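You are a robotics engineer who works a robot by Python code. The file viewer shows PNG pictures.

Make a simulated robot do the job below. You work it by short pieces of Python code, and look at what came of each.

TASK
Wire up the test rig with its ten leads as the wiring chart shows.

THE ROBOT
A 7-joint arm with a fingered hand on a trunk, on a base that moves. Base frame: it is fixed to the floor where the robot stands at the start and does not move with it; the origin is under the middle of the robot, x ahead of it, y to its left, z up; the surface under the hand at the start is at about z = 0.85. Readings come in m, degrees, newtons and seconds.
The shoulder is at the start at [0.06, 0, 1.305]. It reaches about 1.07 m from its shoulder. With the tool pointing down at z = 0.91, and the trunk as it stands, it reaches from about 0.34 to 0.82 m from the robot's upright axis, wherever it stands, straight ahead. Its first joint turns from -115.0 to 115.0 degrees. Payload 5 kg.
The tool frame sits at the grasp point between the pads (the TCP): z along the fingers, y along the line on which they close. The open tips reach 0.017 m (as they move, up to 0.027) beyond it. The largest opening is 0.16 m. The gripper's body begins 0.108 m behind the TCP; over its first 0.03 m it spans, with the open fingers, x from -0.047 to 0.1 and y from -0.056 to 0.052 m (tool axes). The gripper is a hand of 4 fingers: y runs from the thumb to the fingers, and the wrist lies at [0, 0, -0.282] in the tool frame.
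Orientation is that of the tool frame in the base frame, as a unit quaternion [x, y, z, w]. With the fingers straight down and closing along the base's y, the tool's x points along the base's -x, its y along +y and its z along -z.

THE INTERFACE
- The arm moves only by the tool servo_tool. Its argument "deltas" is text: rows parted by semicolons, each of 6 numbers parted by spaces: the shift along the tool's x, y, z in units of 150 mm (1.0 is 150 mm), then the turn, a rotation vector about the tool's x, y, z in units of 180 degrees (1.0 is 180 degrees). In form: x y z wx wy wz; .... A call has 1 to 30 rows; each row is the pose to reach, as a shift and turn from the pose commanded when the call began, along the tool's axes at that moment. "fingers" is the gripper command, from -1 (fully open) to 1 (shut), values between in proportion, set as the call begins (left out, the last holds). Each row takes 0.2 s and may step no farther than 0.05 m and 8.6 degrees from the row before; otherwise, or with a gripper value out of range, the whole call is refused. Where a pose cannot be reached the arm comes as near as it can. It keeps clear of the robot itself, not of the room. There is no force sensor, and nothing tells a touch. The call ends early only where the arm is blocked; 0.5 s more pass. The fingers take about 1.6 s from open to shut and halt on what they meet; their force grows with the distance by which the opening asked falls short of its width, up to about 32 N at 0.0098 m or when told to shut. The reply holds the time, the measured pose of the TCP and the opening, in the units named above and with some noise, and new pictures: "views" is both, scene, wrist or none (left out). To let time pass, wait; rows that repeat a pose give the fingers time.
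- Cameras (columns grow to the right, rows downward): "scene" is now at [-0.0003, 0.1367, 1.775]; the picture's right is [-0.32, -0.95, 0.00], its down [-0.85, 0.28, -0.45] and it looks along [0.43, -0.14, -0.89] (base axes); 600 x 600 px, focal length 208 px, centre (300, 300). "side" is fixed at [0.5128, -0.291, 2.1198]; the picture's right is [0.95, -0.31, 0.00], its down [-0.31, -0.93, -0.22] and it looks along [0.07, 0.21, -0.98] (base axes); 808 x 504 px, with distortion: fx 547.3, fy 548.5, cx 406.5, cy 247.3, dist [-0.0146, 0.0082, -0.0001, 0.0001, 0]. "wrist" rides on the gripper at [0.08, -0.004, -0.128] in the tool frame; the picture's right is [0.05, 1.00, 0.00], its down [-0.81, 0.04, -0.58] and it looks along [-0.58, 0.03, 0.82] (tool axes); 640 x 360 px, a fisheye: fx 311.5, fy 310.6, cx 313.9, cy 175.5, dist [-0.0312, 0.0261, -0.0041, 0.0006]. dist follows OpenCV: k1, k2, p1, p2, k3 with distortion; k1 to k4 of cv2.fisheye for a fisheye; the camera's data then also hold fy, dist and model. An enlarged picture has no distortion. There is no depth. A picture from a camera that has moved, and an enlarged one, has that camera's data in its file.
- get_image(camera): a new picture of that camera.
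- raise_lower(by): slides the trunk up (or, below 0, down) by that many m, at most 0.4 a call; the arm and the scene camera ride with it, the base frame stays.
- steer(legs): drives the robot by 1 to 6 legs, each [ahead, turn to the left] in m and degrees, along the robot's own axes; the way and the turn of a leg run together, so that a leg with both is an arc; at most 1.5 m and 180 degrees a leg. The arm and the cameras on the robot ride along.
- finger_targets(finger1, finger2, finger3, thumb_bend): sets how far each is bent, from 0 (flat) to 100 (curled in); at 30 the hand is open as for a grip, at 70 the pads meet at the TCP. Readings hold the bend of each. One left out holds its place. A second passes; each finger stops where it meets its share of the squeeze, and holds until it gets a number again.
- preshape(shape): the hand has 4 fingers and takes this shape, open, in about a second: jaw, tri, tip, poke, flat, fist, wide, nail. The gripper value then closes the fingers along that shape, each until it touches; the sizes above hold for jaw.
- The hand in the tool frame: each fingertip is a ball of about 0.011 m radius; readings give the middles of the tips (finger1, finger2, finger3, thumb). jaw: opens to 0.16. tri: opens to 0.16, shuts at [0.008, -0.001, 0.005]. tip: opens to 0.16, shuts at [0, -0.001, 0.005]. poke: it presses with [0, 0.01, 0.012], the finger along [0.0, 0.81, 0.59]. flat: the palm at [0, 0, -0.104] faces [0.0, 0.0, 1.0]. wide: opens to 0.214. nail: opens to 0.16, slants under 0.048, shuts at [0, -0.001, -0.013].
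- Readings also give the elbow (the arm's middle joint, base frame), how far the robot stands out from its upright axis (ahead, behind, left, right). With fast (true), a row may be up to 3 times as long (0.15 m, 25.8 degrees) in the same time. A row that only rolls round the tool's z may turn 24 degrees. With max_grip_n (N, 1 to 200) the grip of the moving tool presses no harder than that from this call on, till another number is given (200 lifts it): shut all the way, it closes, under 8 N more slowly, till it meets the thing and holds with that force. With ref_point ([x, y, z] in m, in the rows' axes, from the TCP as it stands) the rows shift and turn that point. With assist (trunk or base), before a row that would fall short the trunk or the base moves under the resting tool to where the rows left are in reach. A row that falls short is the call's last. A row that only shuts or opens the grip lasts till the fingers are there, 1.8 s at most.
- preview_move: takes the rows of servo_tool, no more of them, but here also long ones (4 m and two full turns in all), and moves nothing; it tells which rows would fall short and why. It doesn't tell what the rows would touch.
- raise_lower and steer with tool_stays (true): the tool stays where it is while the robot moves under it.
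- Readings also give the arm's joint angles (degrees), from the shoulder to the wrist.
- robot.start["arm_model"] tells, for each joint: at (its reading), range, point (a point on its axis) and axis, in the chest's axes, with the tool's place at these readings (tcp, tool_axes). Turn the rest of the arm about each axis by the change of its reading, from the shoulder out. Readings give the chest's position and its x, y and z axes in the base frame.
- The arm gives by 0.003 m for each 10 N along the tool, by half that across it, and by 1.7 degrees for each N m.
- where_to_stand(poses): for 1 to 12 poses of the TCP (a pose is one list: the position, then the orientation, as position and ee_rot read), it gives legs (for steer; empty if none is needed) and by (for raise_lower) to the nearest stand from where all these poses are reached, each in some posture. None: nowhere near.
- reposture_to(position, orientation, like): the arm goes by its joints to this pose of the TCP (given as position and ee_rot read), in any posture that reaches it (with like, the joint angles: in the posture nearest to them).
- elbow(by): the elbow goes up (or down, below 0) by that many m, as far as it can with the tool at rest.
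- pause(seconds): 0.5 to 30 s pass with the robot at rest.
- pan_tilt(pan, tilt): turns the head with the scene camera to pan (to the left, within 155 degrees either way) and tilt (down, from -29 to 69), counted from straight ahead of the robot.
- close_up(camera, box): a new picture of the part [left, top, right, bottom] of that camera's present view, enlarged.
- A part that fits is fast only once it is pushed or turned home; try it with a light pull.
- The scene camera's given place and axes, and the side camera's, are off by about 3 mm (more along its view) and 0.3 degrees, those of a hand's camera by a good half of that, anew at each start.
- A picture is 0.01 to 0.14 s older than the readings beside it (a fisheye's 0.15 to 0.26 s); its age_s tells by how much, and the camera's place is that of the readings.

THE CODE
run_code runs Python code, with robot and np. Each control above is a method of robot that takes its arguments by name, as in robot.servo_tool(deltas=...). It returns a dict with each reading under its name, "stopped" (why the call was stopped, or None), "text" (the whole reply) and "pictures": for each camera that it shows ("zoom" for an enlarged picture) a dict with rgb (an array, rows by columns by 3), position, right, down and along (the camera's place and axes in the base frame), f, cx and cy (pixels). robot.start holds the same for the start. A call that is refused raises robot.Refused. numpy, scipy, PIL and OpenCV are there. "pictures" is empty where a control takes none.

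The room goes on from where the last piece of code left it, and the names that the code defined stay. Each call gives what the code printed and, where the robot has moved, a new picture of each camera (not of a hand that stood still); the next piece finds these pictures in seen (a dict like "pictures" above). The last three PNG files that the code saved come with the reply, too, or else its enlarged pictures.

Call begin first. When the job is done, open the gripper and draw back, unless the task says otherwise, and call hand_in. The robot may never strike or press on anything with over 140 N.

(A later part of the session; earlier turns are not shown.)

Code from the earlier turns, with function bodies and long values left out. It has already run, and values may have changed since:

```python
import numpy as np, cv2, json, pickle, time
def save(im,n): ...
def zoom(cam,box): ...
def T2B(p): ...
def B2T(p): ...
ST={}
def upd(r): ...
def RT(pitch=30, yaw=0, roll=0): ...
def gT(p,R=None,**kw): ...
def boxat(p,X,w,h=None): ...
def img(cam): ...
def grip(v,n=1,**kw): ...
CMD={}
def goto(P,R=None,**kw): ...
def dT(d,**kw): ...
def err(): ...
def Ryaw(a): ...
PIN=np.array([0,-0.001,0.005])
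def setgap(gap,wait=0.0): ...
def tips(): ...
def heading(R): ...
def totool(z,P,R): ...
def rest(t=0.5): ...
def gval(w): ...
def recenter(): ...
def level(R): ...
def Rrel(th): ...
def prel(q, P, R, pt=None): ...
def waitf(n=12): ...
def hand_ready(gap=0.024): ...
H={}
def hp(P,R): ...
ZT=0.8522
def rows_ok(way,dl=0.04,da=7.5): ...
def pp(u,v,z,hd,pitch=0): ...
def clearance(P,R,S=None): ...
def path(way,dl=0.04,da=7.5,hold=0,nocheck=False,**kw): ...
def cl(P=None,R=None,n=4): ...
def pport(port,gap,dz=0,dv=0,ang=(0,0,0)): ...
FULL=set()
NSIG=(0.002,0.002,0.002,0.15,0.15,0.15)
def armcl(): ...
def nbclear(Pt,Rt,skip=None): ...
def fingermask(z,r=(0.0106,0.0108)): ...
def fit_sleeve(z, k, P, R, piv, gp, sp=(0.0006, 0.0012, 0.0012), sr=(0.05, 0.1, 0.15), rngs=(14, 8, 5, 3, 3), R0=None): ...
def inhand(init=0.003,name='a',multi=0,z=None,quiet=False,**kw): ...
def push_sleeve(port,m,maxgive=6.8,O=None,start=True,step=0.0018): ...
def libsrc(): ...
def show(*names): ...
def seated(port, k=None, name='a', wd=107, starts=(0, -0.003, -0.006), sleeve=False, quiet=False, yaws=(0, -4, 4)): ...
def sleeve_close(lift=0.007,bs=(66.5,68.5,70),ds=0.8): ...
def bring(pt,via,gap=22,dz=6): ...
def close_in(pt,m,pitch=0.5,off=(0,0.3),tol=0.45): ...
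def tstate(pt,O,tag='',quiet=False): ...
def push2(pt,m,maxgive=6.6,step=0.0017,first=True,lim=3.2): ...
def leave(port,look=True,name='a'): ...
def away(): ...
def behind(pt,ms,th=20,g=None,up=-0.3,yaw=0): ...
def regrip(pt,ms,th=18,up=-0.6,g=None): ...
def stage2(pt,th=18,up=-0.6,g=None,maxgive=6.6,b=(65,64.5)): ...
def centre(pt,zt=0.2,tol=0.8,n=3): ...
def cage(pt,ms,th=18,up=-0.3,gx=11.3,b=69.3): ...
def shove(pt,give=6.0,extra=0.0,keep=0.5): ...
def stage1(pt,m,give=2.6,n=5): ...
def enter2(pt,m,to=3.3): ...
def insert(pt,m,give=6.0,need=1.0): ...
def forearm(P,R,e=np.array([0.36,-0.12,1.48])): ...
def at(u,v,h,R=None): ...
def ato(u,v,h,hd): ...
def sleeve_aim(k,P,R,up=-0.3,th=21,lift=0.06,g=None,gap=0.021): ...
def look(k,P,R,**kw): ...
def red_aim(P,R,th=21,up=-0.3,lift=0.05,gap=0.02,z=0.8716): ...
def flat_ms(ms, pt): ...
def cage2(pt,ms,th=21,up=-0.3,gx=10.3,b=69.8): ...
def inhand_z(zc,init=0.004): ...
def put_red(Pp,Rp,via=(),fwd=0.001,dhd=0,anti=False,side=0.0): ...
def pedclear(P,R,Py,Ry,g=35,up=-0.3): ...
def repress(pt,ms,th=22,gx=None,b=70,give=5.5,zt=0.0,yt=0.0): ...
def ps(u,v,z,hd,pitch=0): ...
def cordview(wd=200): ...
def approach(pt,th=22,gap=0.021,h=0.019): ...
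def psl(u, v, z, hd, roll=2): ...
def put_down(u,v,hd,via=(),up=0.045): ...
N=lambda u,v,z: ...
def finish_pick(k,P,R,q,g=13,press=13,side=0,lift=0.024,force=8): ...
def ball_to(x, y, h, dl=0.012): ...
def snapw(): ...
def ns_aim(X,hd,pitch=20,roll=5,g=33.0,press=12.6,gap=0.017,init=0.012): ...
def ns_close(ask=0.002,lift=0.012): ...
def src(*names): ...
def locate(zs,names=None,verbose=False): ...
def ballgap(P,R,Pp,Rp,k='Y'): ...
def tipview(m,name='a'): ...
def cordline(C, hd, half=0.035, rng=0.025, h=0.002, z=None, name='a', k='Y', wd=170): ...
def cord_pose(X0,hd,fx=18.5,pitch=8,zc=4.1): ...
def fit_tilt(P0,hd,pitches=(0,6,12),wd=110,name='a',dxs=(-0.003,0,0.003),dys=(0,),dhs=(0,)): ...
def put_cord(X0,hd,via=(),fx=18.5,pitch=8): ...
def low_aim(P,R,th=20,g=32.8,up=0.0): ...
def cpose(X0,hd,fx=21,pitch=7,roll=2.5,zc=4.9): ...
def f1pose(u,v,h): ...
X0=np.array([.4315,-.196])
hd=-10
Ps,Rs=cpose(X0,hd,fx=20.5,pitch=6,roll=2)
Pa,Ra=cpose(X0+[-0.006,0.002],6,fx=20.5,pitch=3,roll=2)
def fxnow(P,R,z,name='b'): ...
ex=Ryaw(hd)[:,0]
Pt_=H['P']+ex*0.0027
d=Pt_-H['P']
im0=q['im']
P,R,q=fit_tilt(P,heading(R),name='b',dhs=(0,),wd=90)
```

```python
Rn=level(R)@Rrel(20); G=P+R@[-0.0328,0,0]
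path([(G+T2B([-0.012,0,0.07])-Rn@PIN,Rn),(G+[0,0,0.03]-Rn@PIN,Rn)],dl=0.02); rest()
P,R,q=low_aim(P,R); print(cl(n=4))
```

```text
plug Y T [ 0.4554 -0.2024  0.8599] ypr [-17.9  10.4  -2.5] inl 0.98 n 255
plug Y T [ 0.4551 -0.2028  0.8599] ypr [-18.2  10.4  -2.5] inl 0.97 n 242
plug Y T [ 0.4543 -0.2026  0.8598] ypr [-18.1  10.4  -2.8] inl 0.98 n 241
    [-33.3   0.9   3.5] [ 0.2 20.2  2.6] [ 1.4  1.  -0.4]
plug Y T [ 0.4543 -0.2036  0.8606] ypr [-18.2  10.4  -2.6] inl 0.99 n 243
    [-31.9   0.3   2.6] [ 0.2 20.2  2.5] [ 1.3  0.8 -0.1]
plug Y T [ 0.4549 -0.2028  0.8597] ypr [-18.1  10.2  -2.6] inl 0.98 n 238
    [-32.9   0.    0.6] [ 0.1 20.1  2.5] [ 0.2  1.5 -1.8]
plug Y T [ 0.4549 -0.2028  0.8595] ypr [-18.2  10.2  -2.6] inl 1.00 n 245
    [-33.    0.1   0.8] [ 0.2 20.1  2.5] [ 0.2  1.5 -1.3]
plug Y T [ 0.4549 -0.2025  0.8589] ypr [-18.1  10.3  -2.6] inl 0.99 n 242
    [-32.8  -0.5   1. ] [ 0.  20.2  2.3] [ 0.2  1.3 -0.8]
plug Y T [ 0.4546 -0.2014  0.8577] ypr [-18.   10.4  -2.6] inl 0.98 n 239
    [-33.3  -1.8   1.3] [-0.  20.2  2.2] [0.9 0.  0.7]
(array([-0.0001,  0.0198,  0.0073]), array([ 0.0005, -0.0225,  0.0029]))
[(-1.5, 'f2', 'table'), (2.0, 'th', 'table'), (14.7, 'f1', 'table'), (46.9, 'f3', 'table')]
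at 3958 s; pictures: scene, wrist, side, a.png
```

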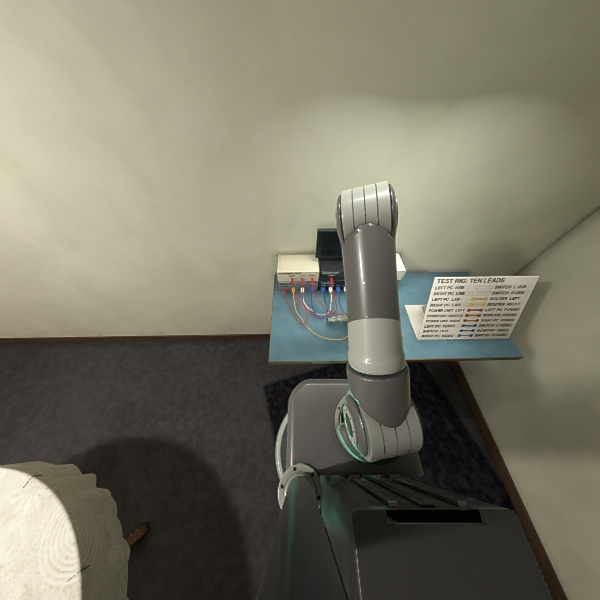

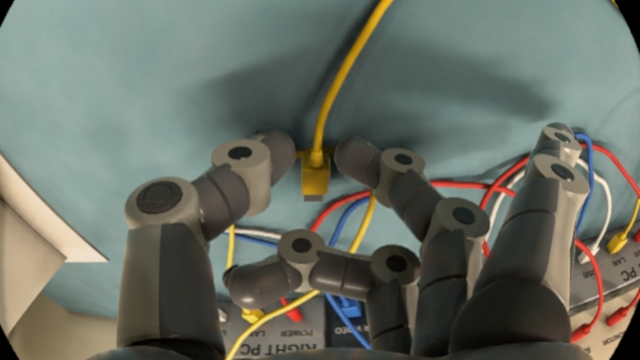

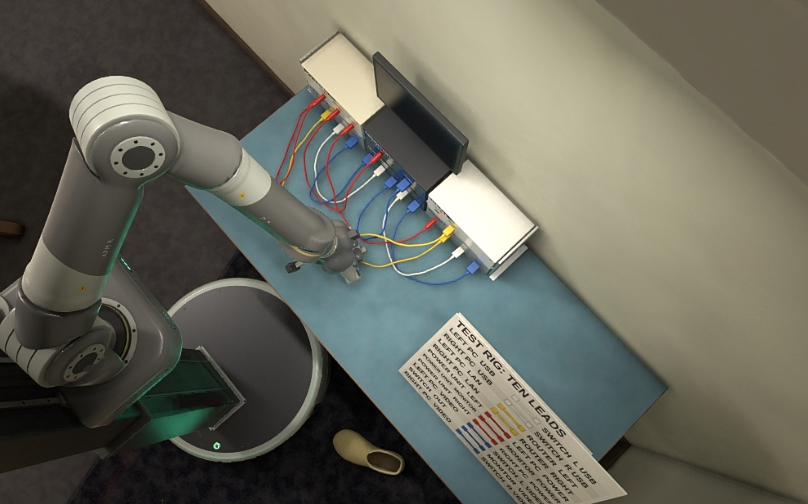

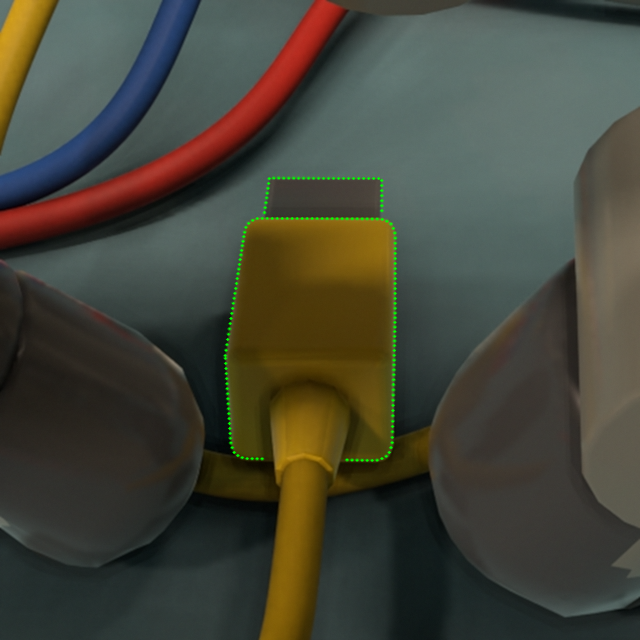

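```python
dT([0,0,0.005],hold=1,dl=0.003); rest(); recenter(); P,R,q=look('Y',P,R,init=0); e=prel(q,P,R); print(e,err()[0].round(1),tips())
for i in range(5):
    w=np.array([-32.8,0,0.5])-e[0]; w[:2]*=0.75; w[2]=np.clip(w[2],-1.2,1.2)*0.9
    goto(CMD['P']+R@w/1000,hold=1,dl=0.003); rest(); P,R,q=look('Y',P,R,init=0); e=prel(q,P,R); print('   ',e[0].round(1),e[1],err()[0].round(1))
    if e[0][2]<0.95 and np.abs(e[0][:2]-[-32.8,0]).max()<0.8: break
H['k']='Y'; H['pt'],H['rt']=totool(q['z'],P,R); H['im0']=q['im']; print(tips())
```

```text
plug Y T [ 0.4546 -0.2039  0.8603] ypr [-21.5  10.2  -5.5] inl 0.45 n 111
(array([-33.0281,  -2.6669,   3.2115]), array([ 3.3, 20.5,  4.8])) [0.4 0.  0.4] (array([0.0005, 0.0212, 0.0048]), array([ 0.0004, -0.0229,  0.0042]))
plug Y T [ 0.4552 -0.2034  0.8599] ypr [-18.2  10.5  -2.7] inl 0.98 n 240
    [-33.8   1.8   2.5] [ 0.1 20.2  2.6] [-0.6  1.3  0.3]
plug Y T [ 0.4554 -0.2034  0.8594] ypr [-18.1  10.4  -2.6] inl 0.98 n 239
    [-33.1   0.    1.5] [ 0.2 20.2  2.5] [-1.2 -0.  -1.7]
plug Y T [ 0.4546 -0.2041  0.8592] ypr [-18.1  10.2  -2.6] inl 0.98 n 240
    [-32.9   0.    0.6] [ 0.2 20.1  2.5] [-0.9  0.2 -0.8]
(array([0.0005, 0.0212, 0.0048]), array([ 0.0004, -0.0229,  0.0042]))
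at 3962 s; pictures: scene, wrist, side, a.png
```

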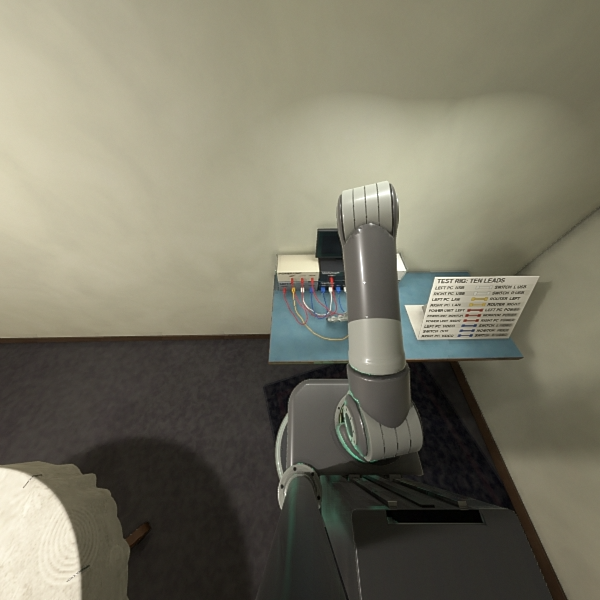

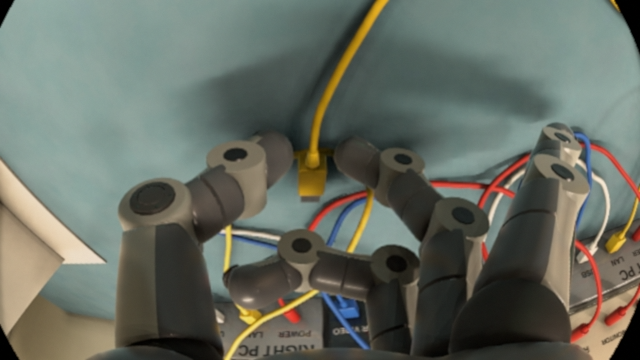

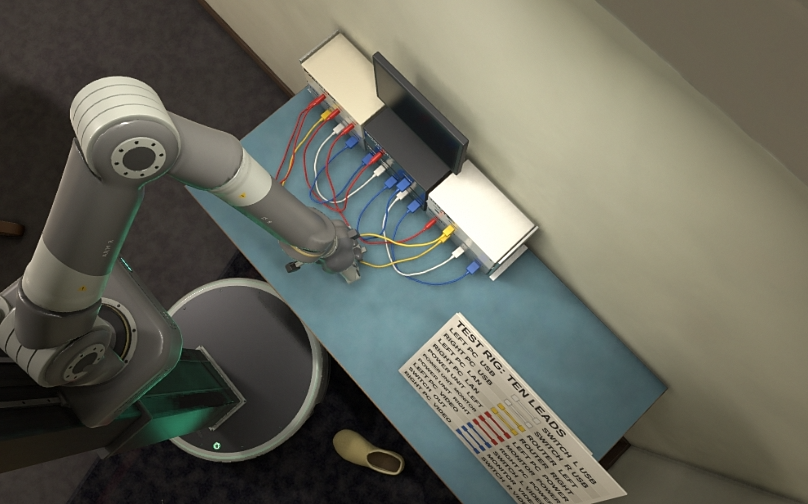

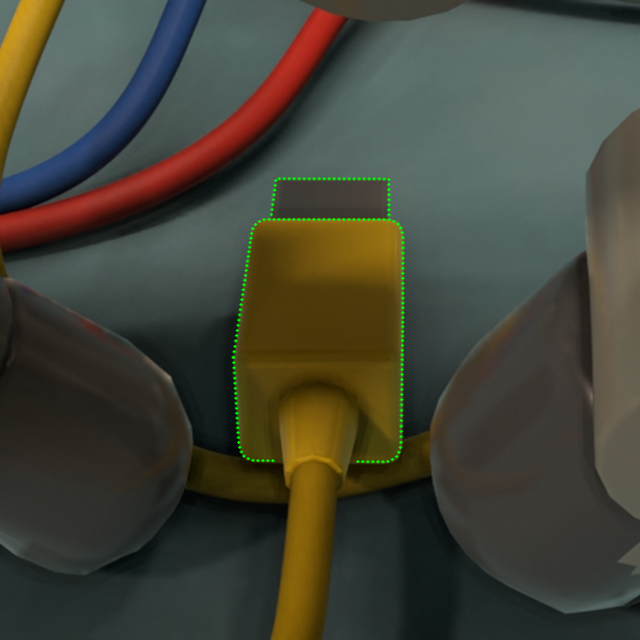

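```python
q=sleeve_close(ds=.8,lift=0.007)
upd(robot.pause(seconds=2)); a,c=tips(); print('d %.1f'%(np.linalg.norm(a-c)*1000),(a*1000).round(1),(c*1000).round(1),ST['bend'])
```

```text
d 26.7 24.4 [ 0.5 10.9  5.6] [  0.4 -13.4   3.7]
   in hand [-33.5   0.3   0.2] [-0.2 22.3  3.5] inl 0.97 sc 185 n 155 T [ 0.4557 -0.2026  0.8649] [-17.9  12.5  -3.5]
d 24.4 [ 0.5 10.9  5.6] [  0.4 -13.4   3.7] [0.0, 70.0, 100.0, 69.0]
at 3971 s; pictures: scene, wrist, side, a.png
```

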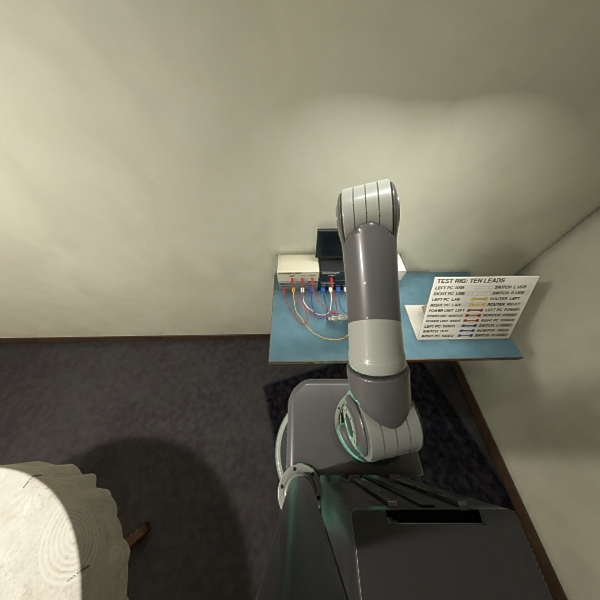

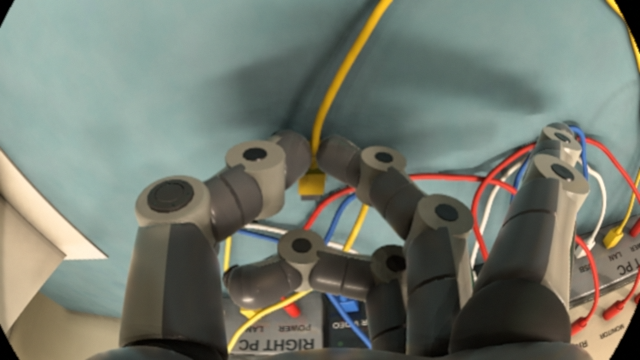

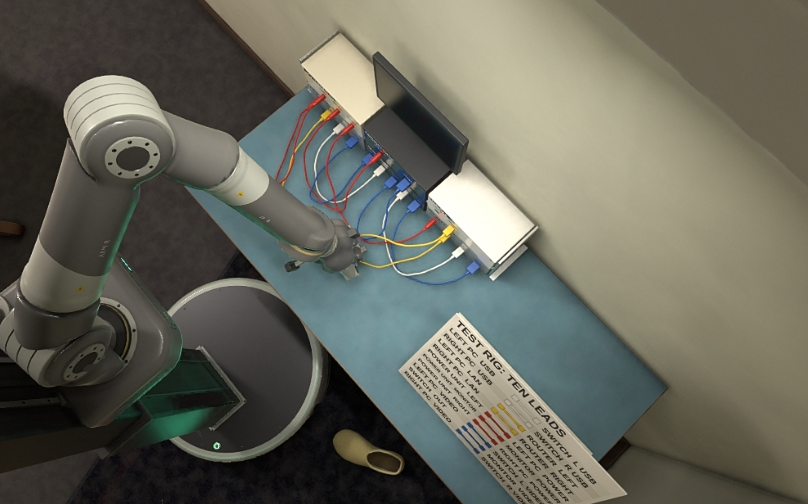

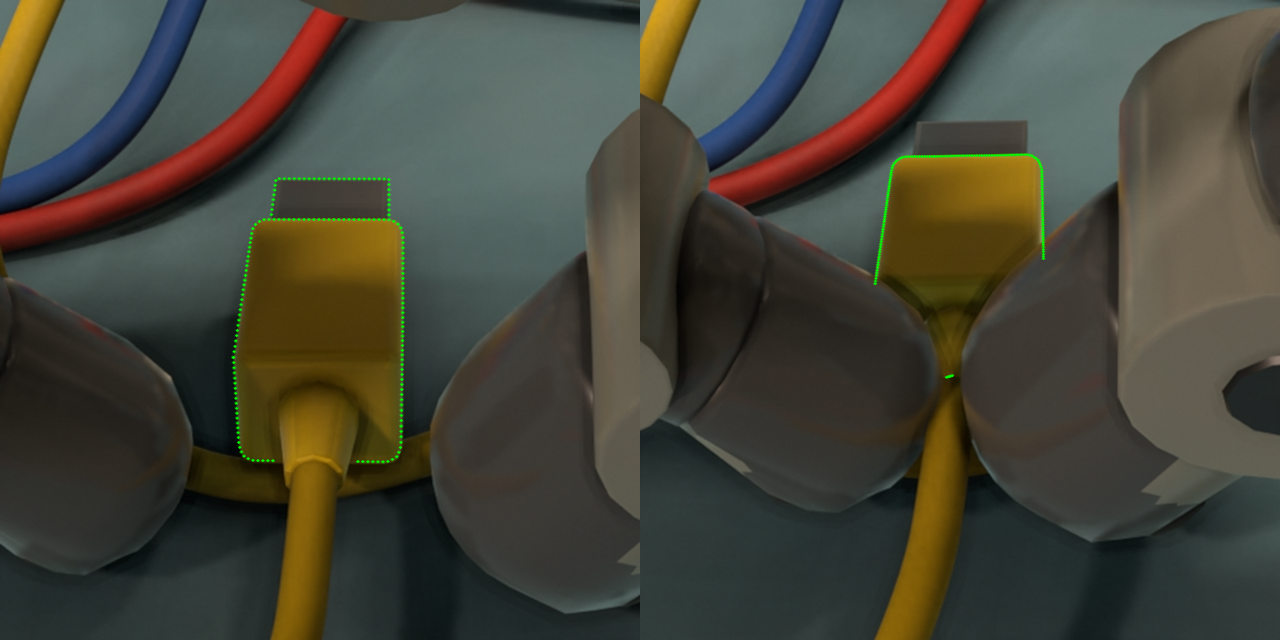

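```python
im0=q['im']; dT([-0.002,0,0.012],dl=0.006); rest(); q=inhand(multi=1); upd(robot.pause(seconds=6)); q=inhand(multi=1); a,c=tips(); print('d %.1f'%(np.linalg.norm(a-c)*1000),(a*1000).round(1),(c*1000).round(1),ST['bend']); save(np.hstack([im0,q['im']]),'a')
pt='RT_LEFT'; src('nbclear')
for gap in (22,3,-13):
    Pq,Rq=pport(pt,gap,0); print(gap,[(round(d,1),a,b) for d,a,b in clearance(Pq,Rq)[:3]],[(float(d),a,b) for d,a,b in nbclear(Pq,Rq,pt)])
```

```text
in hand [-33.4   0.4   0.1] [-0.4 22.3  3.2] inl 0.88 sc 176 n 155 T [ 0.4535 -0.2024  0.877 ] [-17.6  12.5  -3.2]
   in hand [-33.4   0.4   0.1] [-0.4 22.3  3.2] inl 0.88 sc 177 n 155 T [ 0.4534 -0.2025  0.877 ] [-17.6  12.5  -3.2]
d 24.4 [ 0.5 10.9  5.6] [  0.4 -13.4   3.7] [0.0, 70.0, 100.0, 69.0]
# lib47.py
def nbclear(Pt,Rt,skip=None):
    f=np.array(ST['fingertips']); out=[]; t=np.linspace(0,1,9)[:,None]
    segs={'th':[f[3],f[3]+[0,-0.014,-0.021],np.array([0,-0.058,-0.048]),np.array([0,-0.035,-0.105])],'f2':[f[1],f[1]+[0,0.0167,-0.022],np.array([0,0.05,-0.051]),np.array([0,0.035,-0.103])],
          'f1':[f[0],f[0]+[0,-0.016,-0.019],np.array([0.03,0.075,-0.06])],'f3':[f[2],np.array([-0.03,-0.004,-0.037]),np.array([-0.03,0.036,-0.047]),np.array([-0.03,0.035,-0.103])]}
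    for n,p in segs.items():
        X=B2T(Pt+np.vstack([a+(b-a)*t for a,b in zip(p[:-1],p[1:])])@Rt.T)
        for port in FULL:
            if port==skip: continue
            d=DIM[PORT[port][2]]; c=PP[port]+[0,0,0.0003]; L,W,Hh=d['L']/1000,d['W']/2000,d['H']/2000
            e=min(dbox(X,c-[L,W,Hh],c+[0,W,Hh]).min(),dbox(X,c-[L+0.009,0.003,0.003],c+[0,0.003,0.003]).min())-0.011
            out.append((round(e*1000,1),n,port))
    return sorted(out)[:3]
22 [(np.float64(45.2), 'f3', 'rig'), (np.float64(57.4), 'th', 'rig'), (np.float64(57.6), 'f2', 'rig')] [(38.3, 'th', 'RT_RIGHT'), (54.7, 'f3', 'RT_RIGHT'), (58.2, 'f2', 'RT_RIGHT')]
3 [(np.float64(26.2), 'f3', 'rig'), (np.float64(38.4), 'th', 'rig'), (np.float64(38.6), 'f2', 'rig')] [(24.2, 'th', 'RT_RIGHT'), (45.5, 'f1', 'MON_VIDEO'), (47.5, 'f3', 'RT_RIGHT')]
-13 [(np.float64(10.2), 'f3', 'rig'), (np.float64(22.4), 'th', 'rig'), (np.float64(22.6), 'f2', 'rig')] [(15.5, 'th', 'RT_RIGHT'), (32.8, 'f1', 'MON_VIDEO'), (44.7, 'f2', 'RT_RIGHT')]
at 3978 s; pictures: scene, wrist, side, a.png
```

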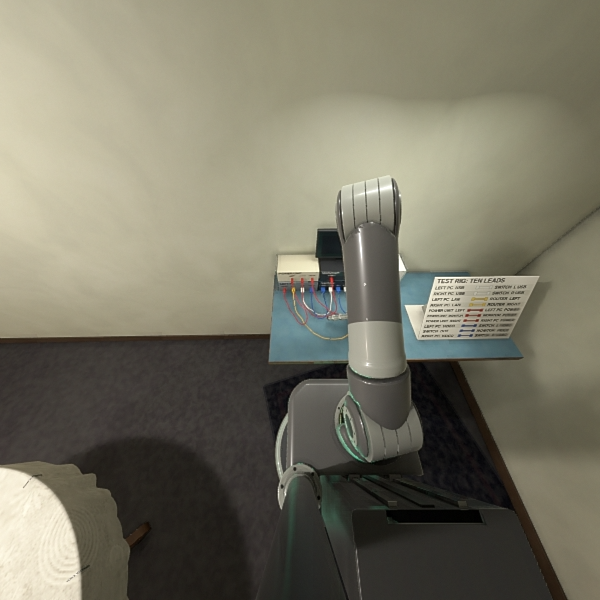

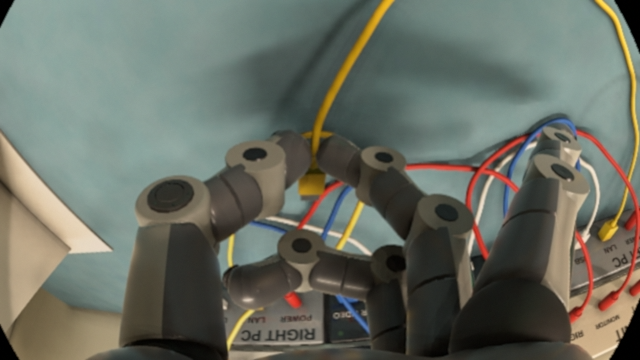

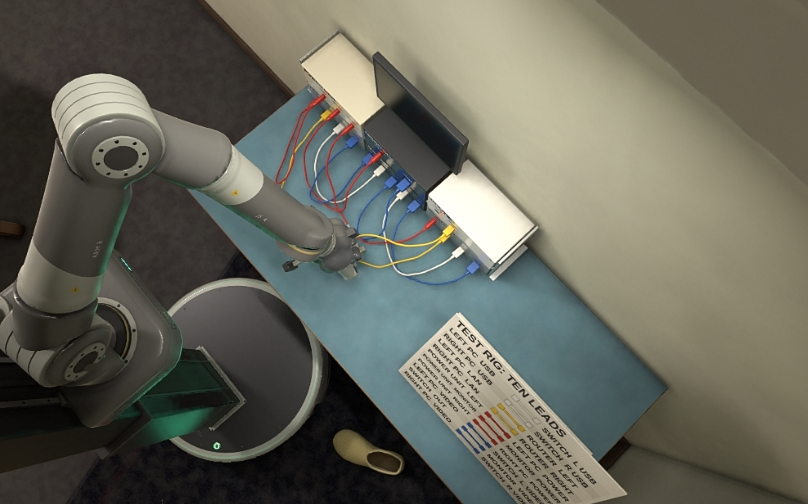

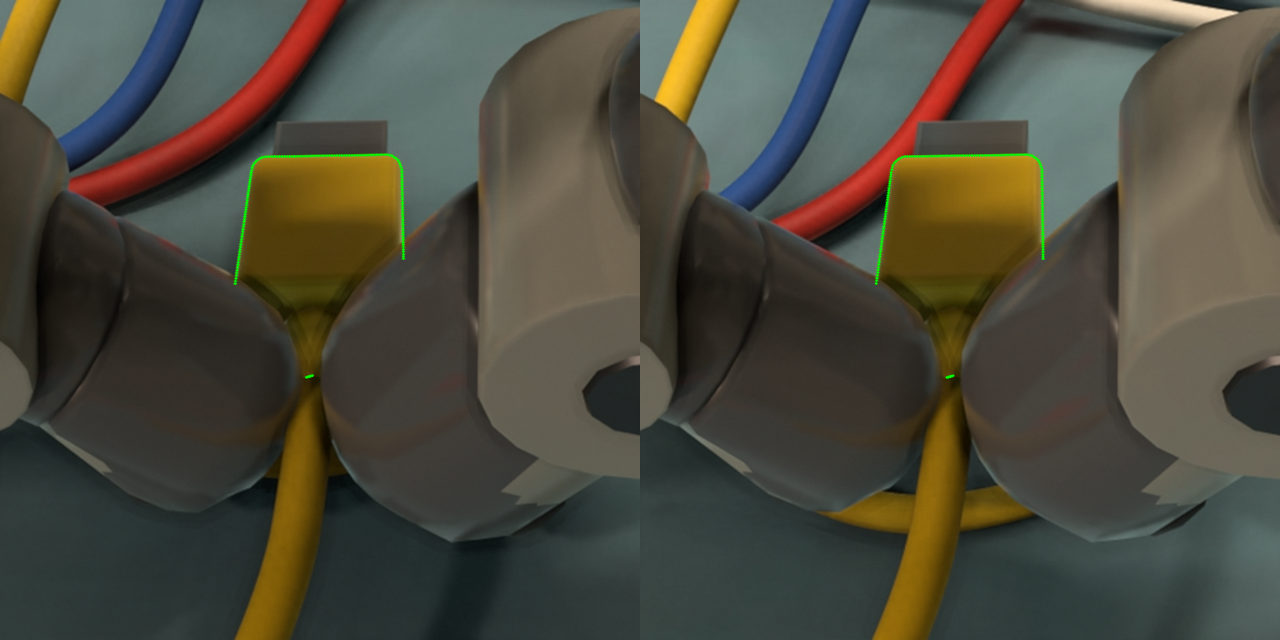

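```python
via=[pp(.447,-.205,.92,-17),pp(.45,-.24,.99,-14),pp(.49,-.275,1.025,-10),pp(.545,-.28,1.01,-4)]
print(rows_ok(via,dl=0.02,da=5)); path(via,dl=0.015,da=4); rest(); recenter(); q=inhand(multi=1); print(armcl(),cl(n=3))
z=zoom('side',boxat(img('side'),T2B([0.52,-0.05,ZT+.03]),260)); save(z['rgb'],'b')
```

```text
True
   in hand [-33.5   0.1   0.2] [ 1.1 22.2  3.2] inl 0.95 sc 170 n 154 T [ 0.5469 -0.2805  1.009 ] [-5.4 -0.5 -0.3]
('elbow', [0.23, -0.09, 1.56], 'chart', 204, 'mon', 240) [(105.1, 'f2', 'rig'), (106.7, 'th', 'rig'), (108.0, 'f3', 'rig')]
at 3983 s; pictures: scene, wrist, side, a.png, b.png
```

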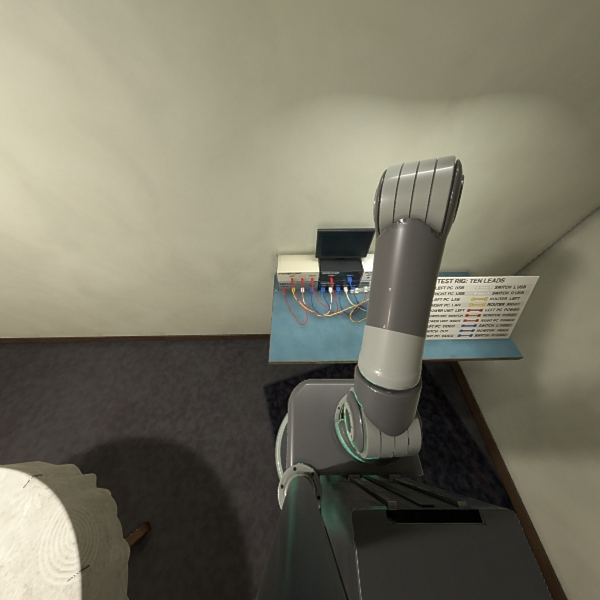

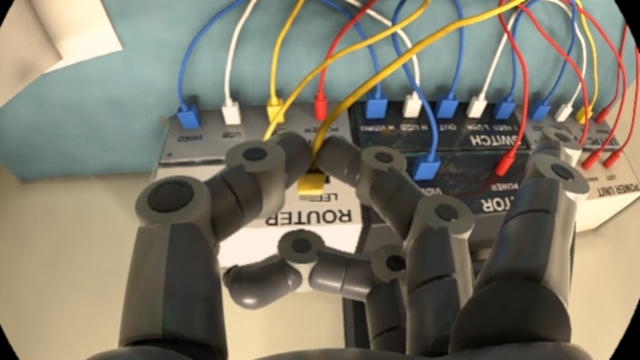

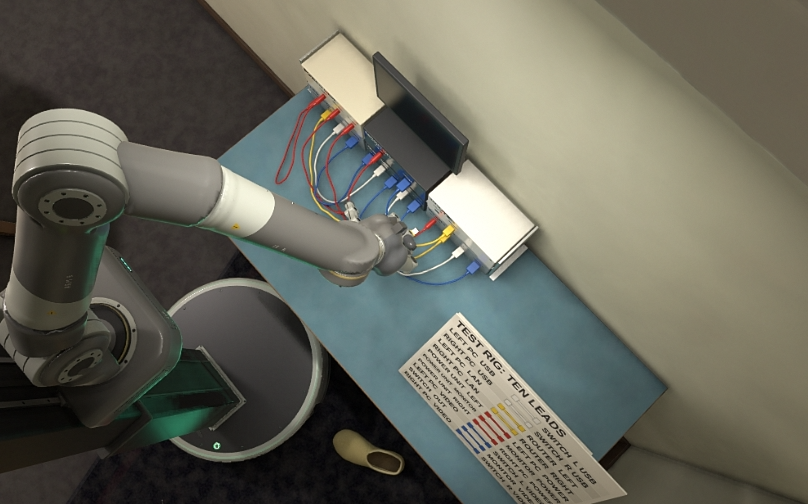

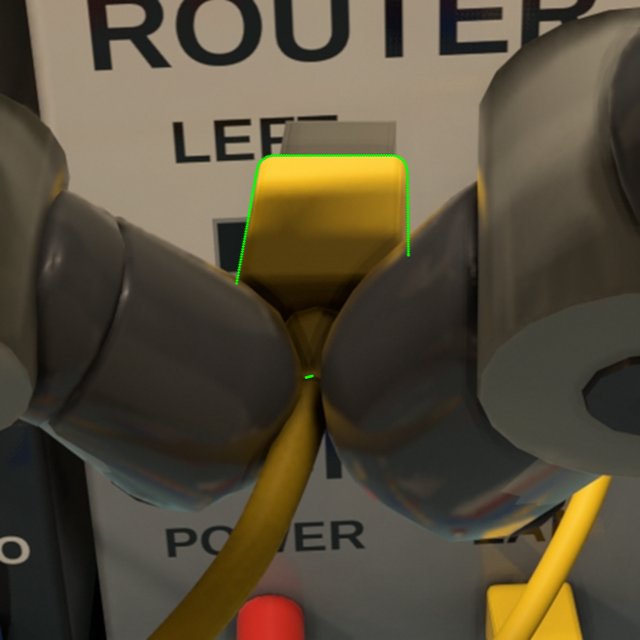

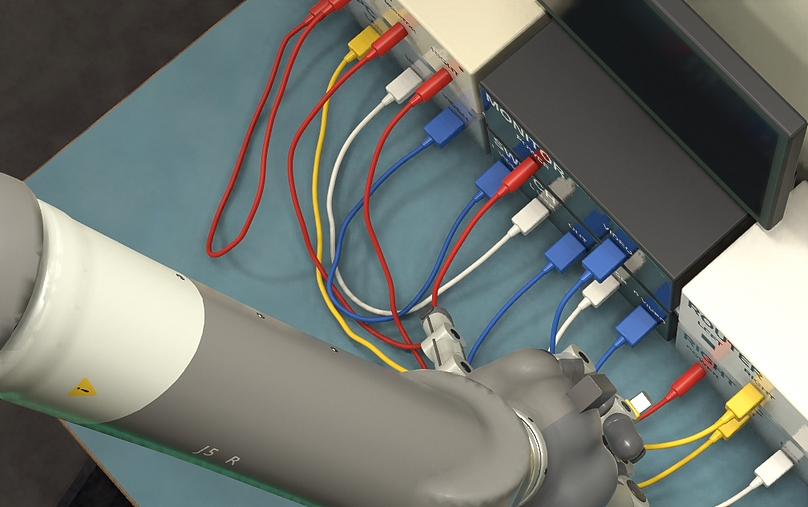

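```python
m=bring(pt,[pp(.575,-.273,.985,0)]); print(cl(n=4),nbclear(m['Pt'],m['Rt'],pt))
z=zoom('side',boxat(img('side'),T2B([0.52,-0.05,ZT+.03]),260)); save(z['rgb'],'b')
```

```text
('elbow', [0.28, -0.1, 1.52], 'chart', 161, 'mon', 178)
RT_LEFT tip [-20.9   0.2   6.1] sh [-33.9   0.1   6.2] ypr [ 0.4  0.4 -0.2] | hand [-33.5   0.4   0.1] [ 0.6 22.6  3.3] inl 0.97 n 27 e 1.4
[(43.8, 'f3', 'rig'), (55.6, 'th', 'rig'), (56.3, 'f2', 'rig'), (92.6, 'f1', 'rig')] [(np.float64(37.9), 'th', 'RT_RIGHT'), (np.float64(57.7), 'f2', 'RT_RIGHT'), (np.float64(58.6), 'f3', 'RT_RIGHT')]
at 3985 s; pictures: scene, wrist, side, a.png, b.png
```

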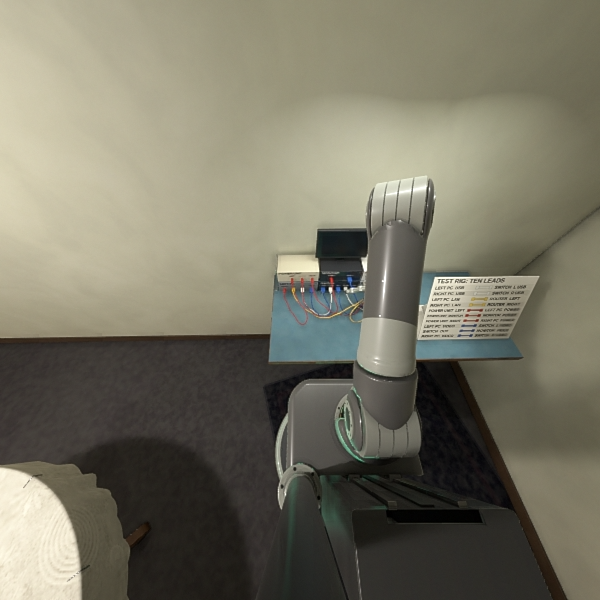

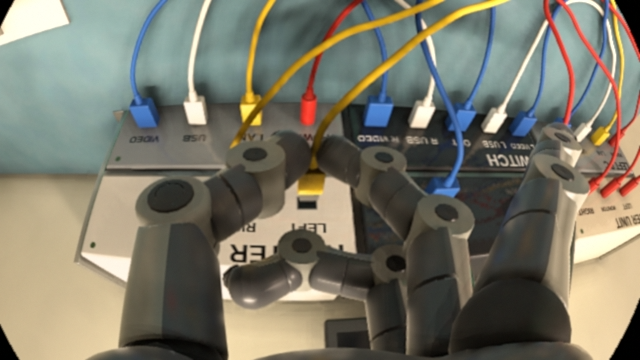

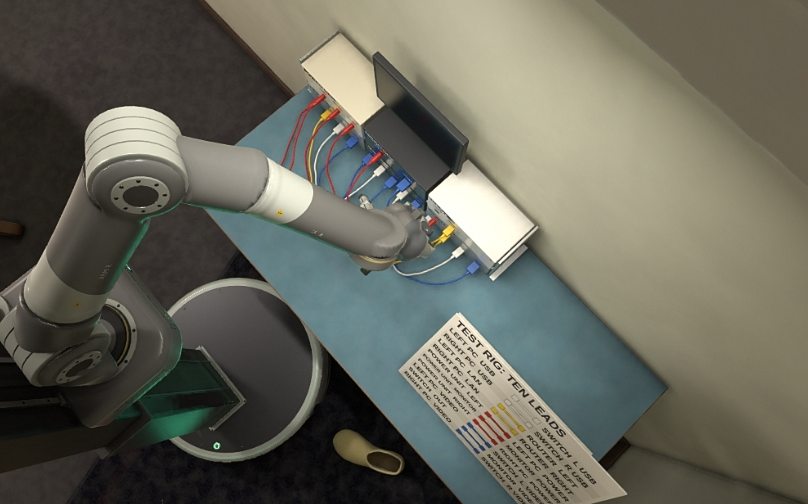

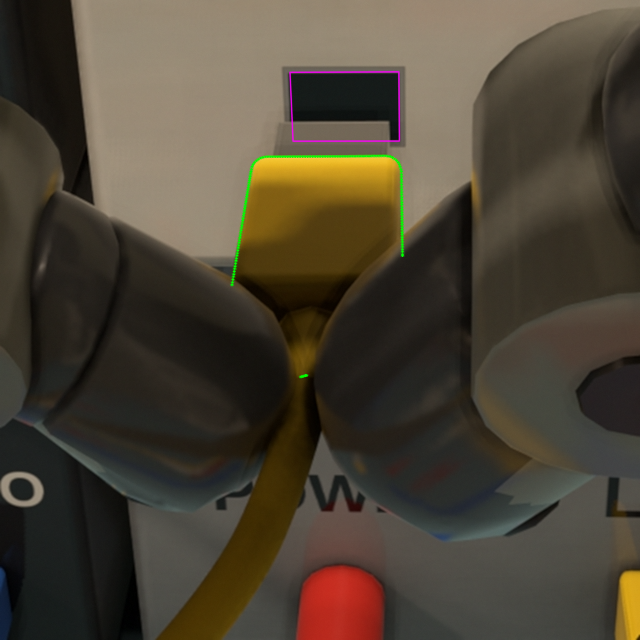

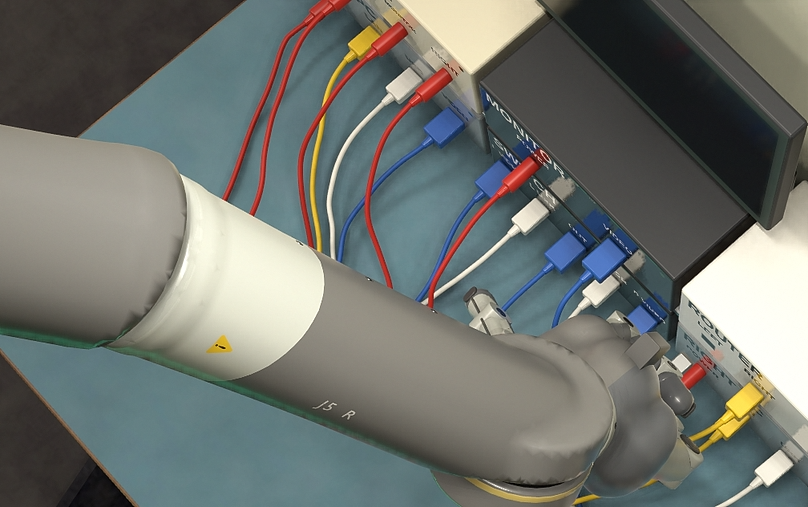

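```python
m=close_in(pt,m); save(m['im'],'a'); tipview(m,'b'); print(tips(),m['tip'])
```

```text
RT_LEFT tip [-8.3  2.  -0.4] sh [-21.3   2.   -0.4] ypr [ 0.3 -0.2  0.3] | hand [-33.5   0.4   0.1] [ 0.7 22.6  3.2] inl 0.95 n 39 e 1.2
lineup 2 [[-4.1, -1.3, 0.5], [-3.1, 0.1, 0.2]] [-0.4  0.3 -0.2]
[(np.float64(24.5), 'th', 'RT_RIGHT'), (np.float64(47.3), 'f1', 'MON_VIDEO'), (np.float64(48.5), 'f3', 'RT_RIGHT')]
(array([0.0005, 0.0109, 0.0056]), array([ 0.0004, -0.0134,  0.0037])) [-3.0986  0.1309  0.497 ]
at 3988 s; pictures: scene, wrist, side, a.png, b.png
```

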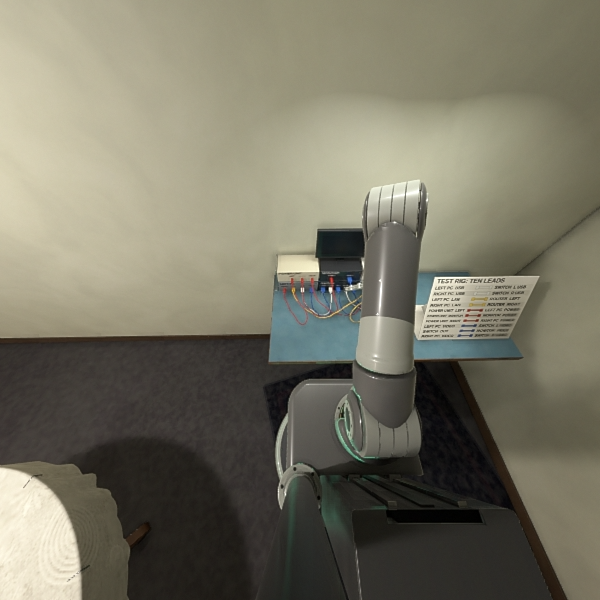

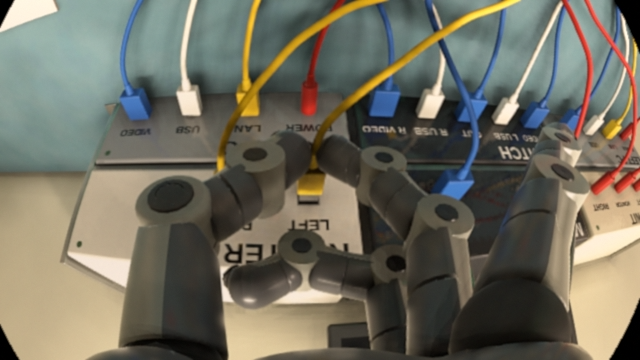

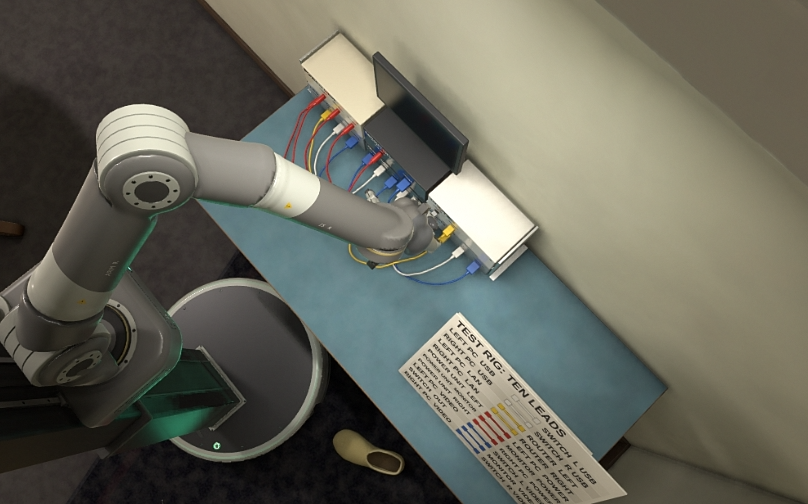

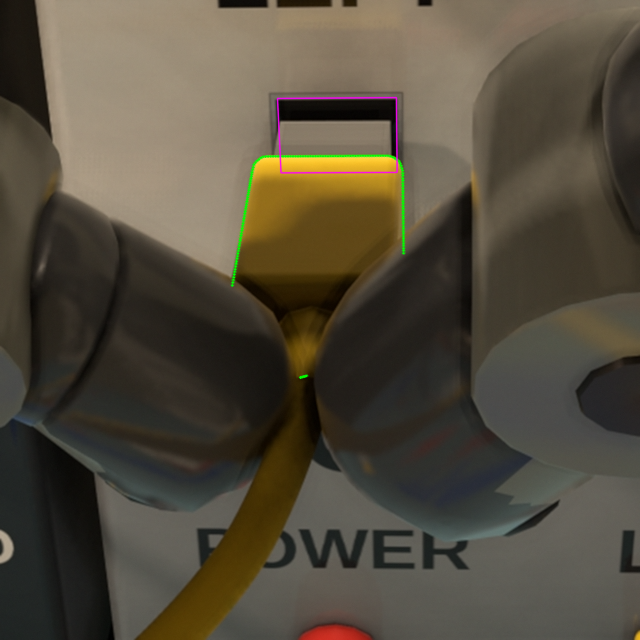

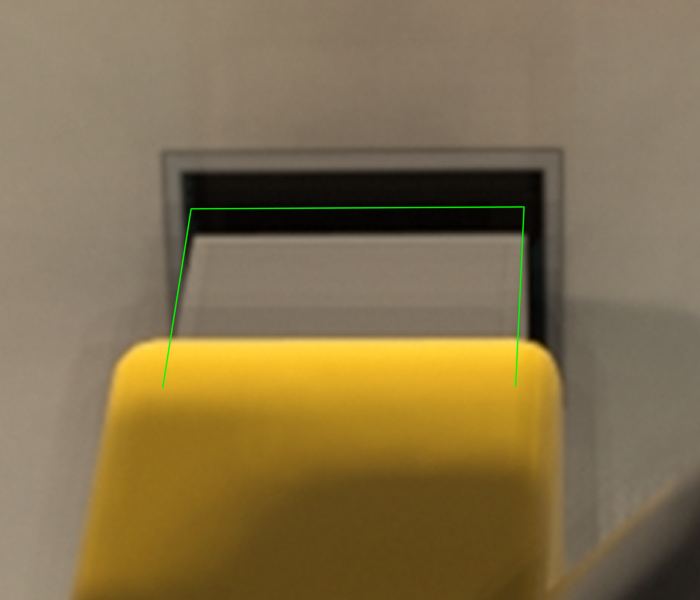

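```python
ok=insert(pt,m); print(ok,cl(n=3))
```

```text
start pinch [-49.6   0.8   0.8] mid [-50.2   0.6   1. ] give [-0.2  0.1  0.1] tips [10.9  5.6] [-13.4   3.7]
entered pinch [-44.5   0.8   1.1] mid [-45.    0.6   1.2] give [-1.3  0.1  0.3] tips [10.9  5.6] [-13.4   3.7]
depth 2.0
before pinch [-44.5   0.8   1.1] mid [-45.    0.6   1.2] give [-1.3  0.1  0.3] tips [10.9  5.6] [-13.4   3.7]
after 16.3 pinch [-34.7  -0.3   1.6] mid [-33.8   1.    0.6] give [-1.2 -1.   0.8] tips [12.5  7.5] [-12.   5.]
True [(11.3, 'f3', 'rig'), (22.3, 'f2', 'rig'), (23.1, 'th', 'rig')]
at 3991 s; pictures: scene, wrist, side, a.png
```

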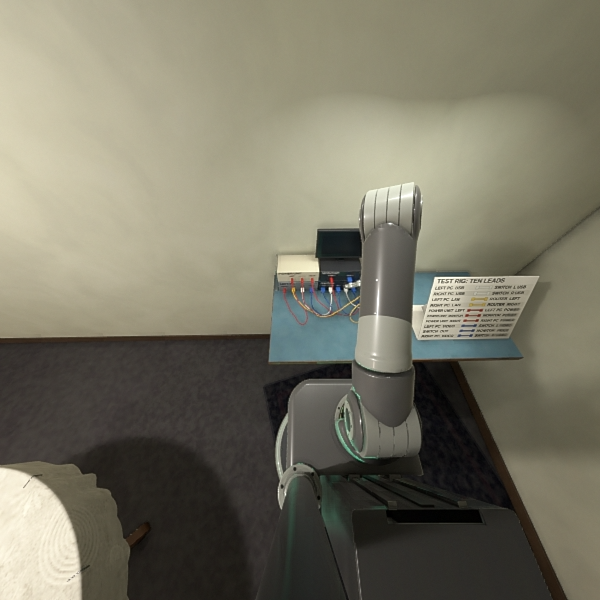

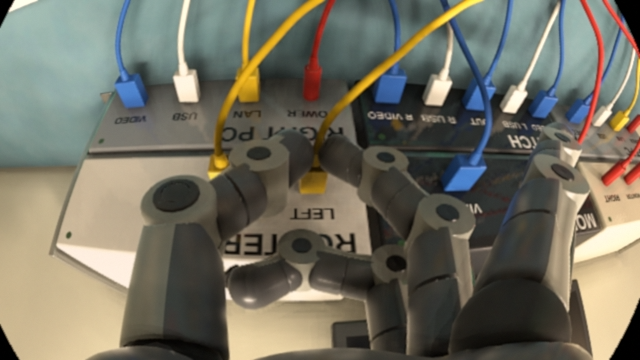

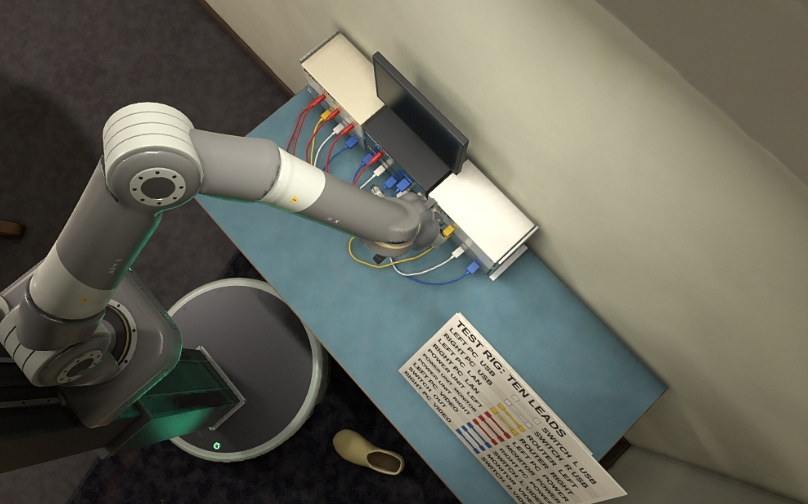

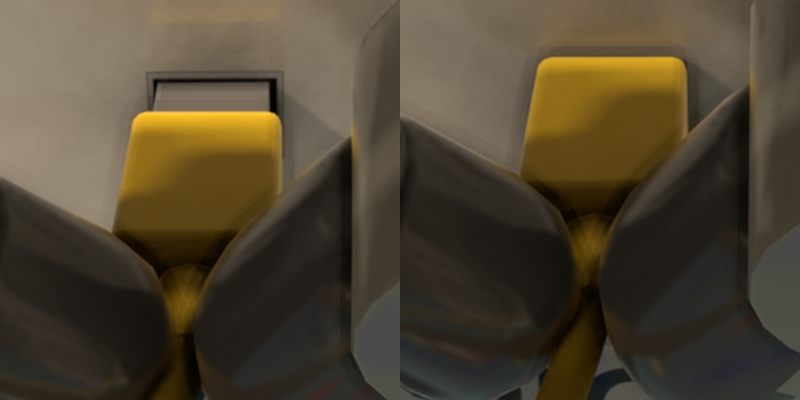

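```python
FULL.add(pt); setgap(0.013,0.5); H['sleeve']=0; setgap(0.021,0.5); rest(); ms=seated(pt,starts=(0,-0.002))
```

```text
RT_LEFT shoulder [-0.8  0.3  0.3] [-0.6 -1.6 -0.1] hand [-34.1  -0.8   1.9   1.   20.1   3.3] inl 0.78
at 3995 s; pictures: scene, wrist, side, a.png
```

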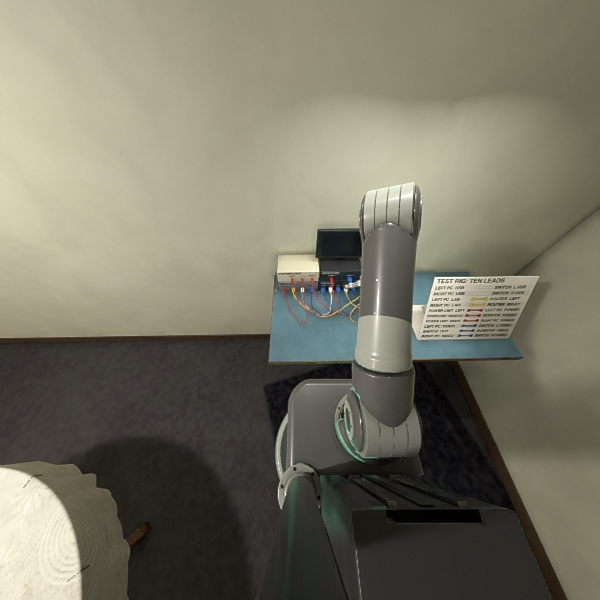

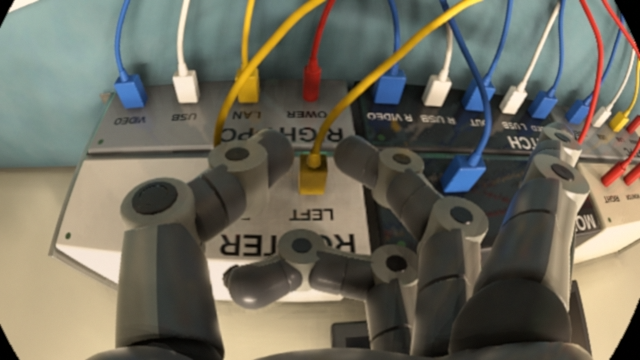

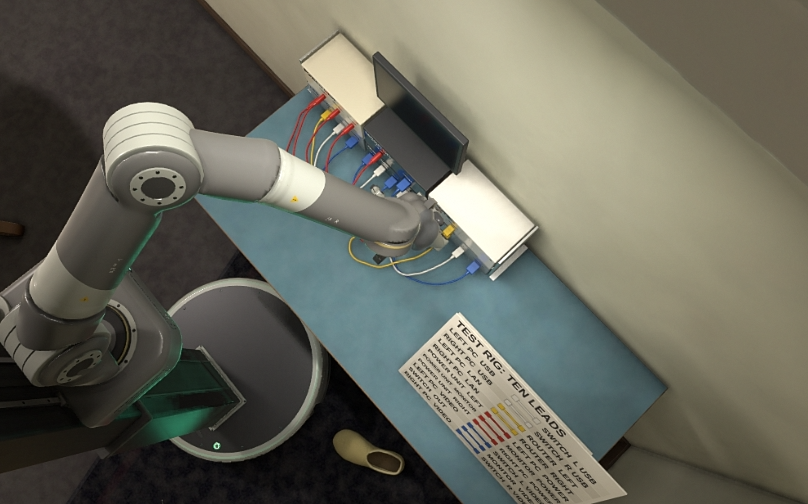

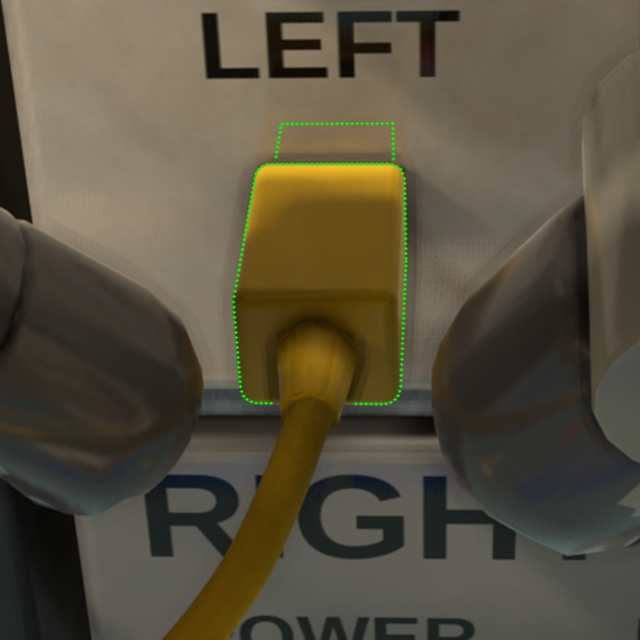

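```python
repress(pt,ms,zt=0.4); setgap(0.013,0.5); setgap(0.021,0.5); rest(); ms=seated(pt,starts=(0,-0.002))
```

```text
at [-34.2   0.1   0.4   1.   19.9   0. ] [ 0.1  0.3 -0.1] [-0.8 -2.2 -0.3]
caged pinch [-34.2   1.   -1.1] mid [-34.    1.3  -0.7] give [0. 0. 0.] tips [10.9  6.4] [-12.4   3.2]
after 6.6 pinch [-34.1  -0.6   0.2] mid [-33.5  -0.2  -0.8] give [-0.7 -0.3  0.1] tips [11.4  7. ] [-12.6   5.3]
RT_LEFT shoulder [0.2 0.1 0. ] [-0.2 -1.1 -1. ] hand [-33.1  -0.4   0.8   0.4  21.    0.7] inl 0.79
at 4006 s; pictures: scene, wrist, side, b.png, a.png
```

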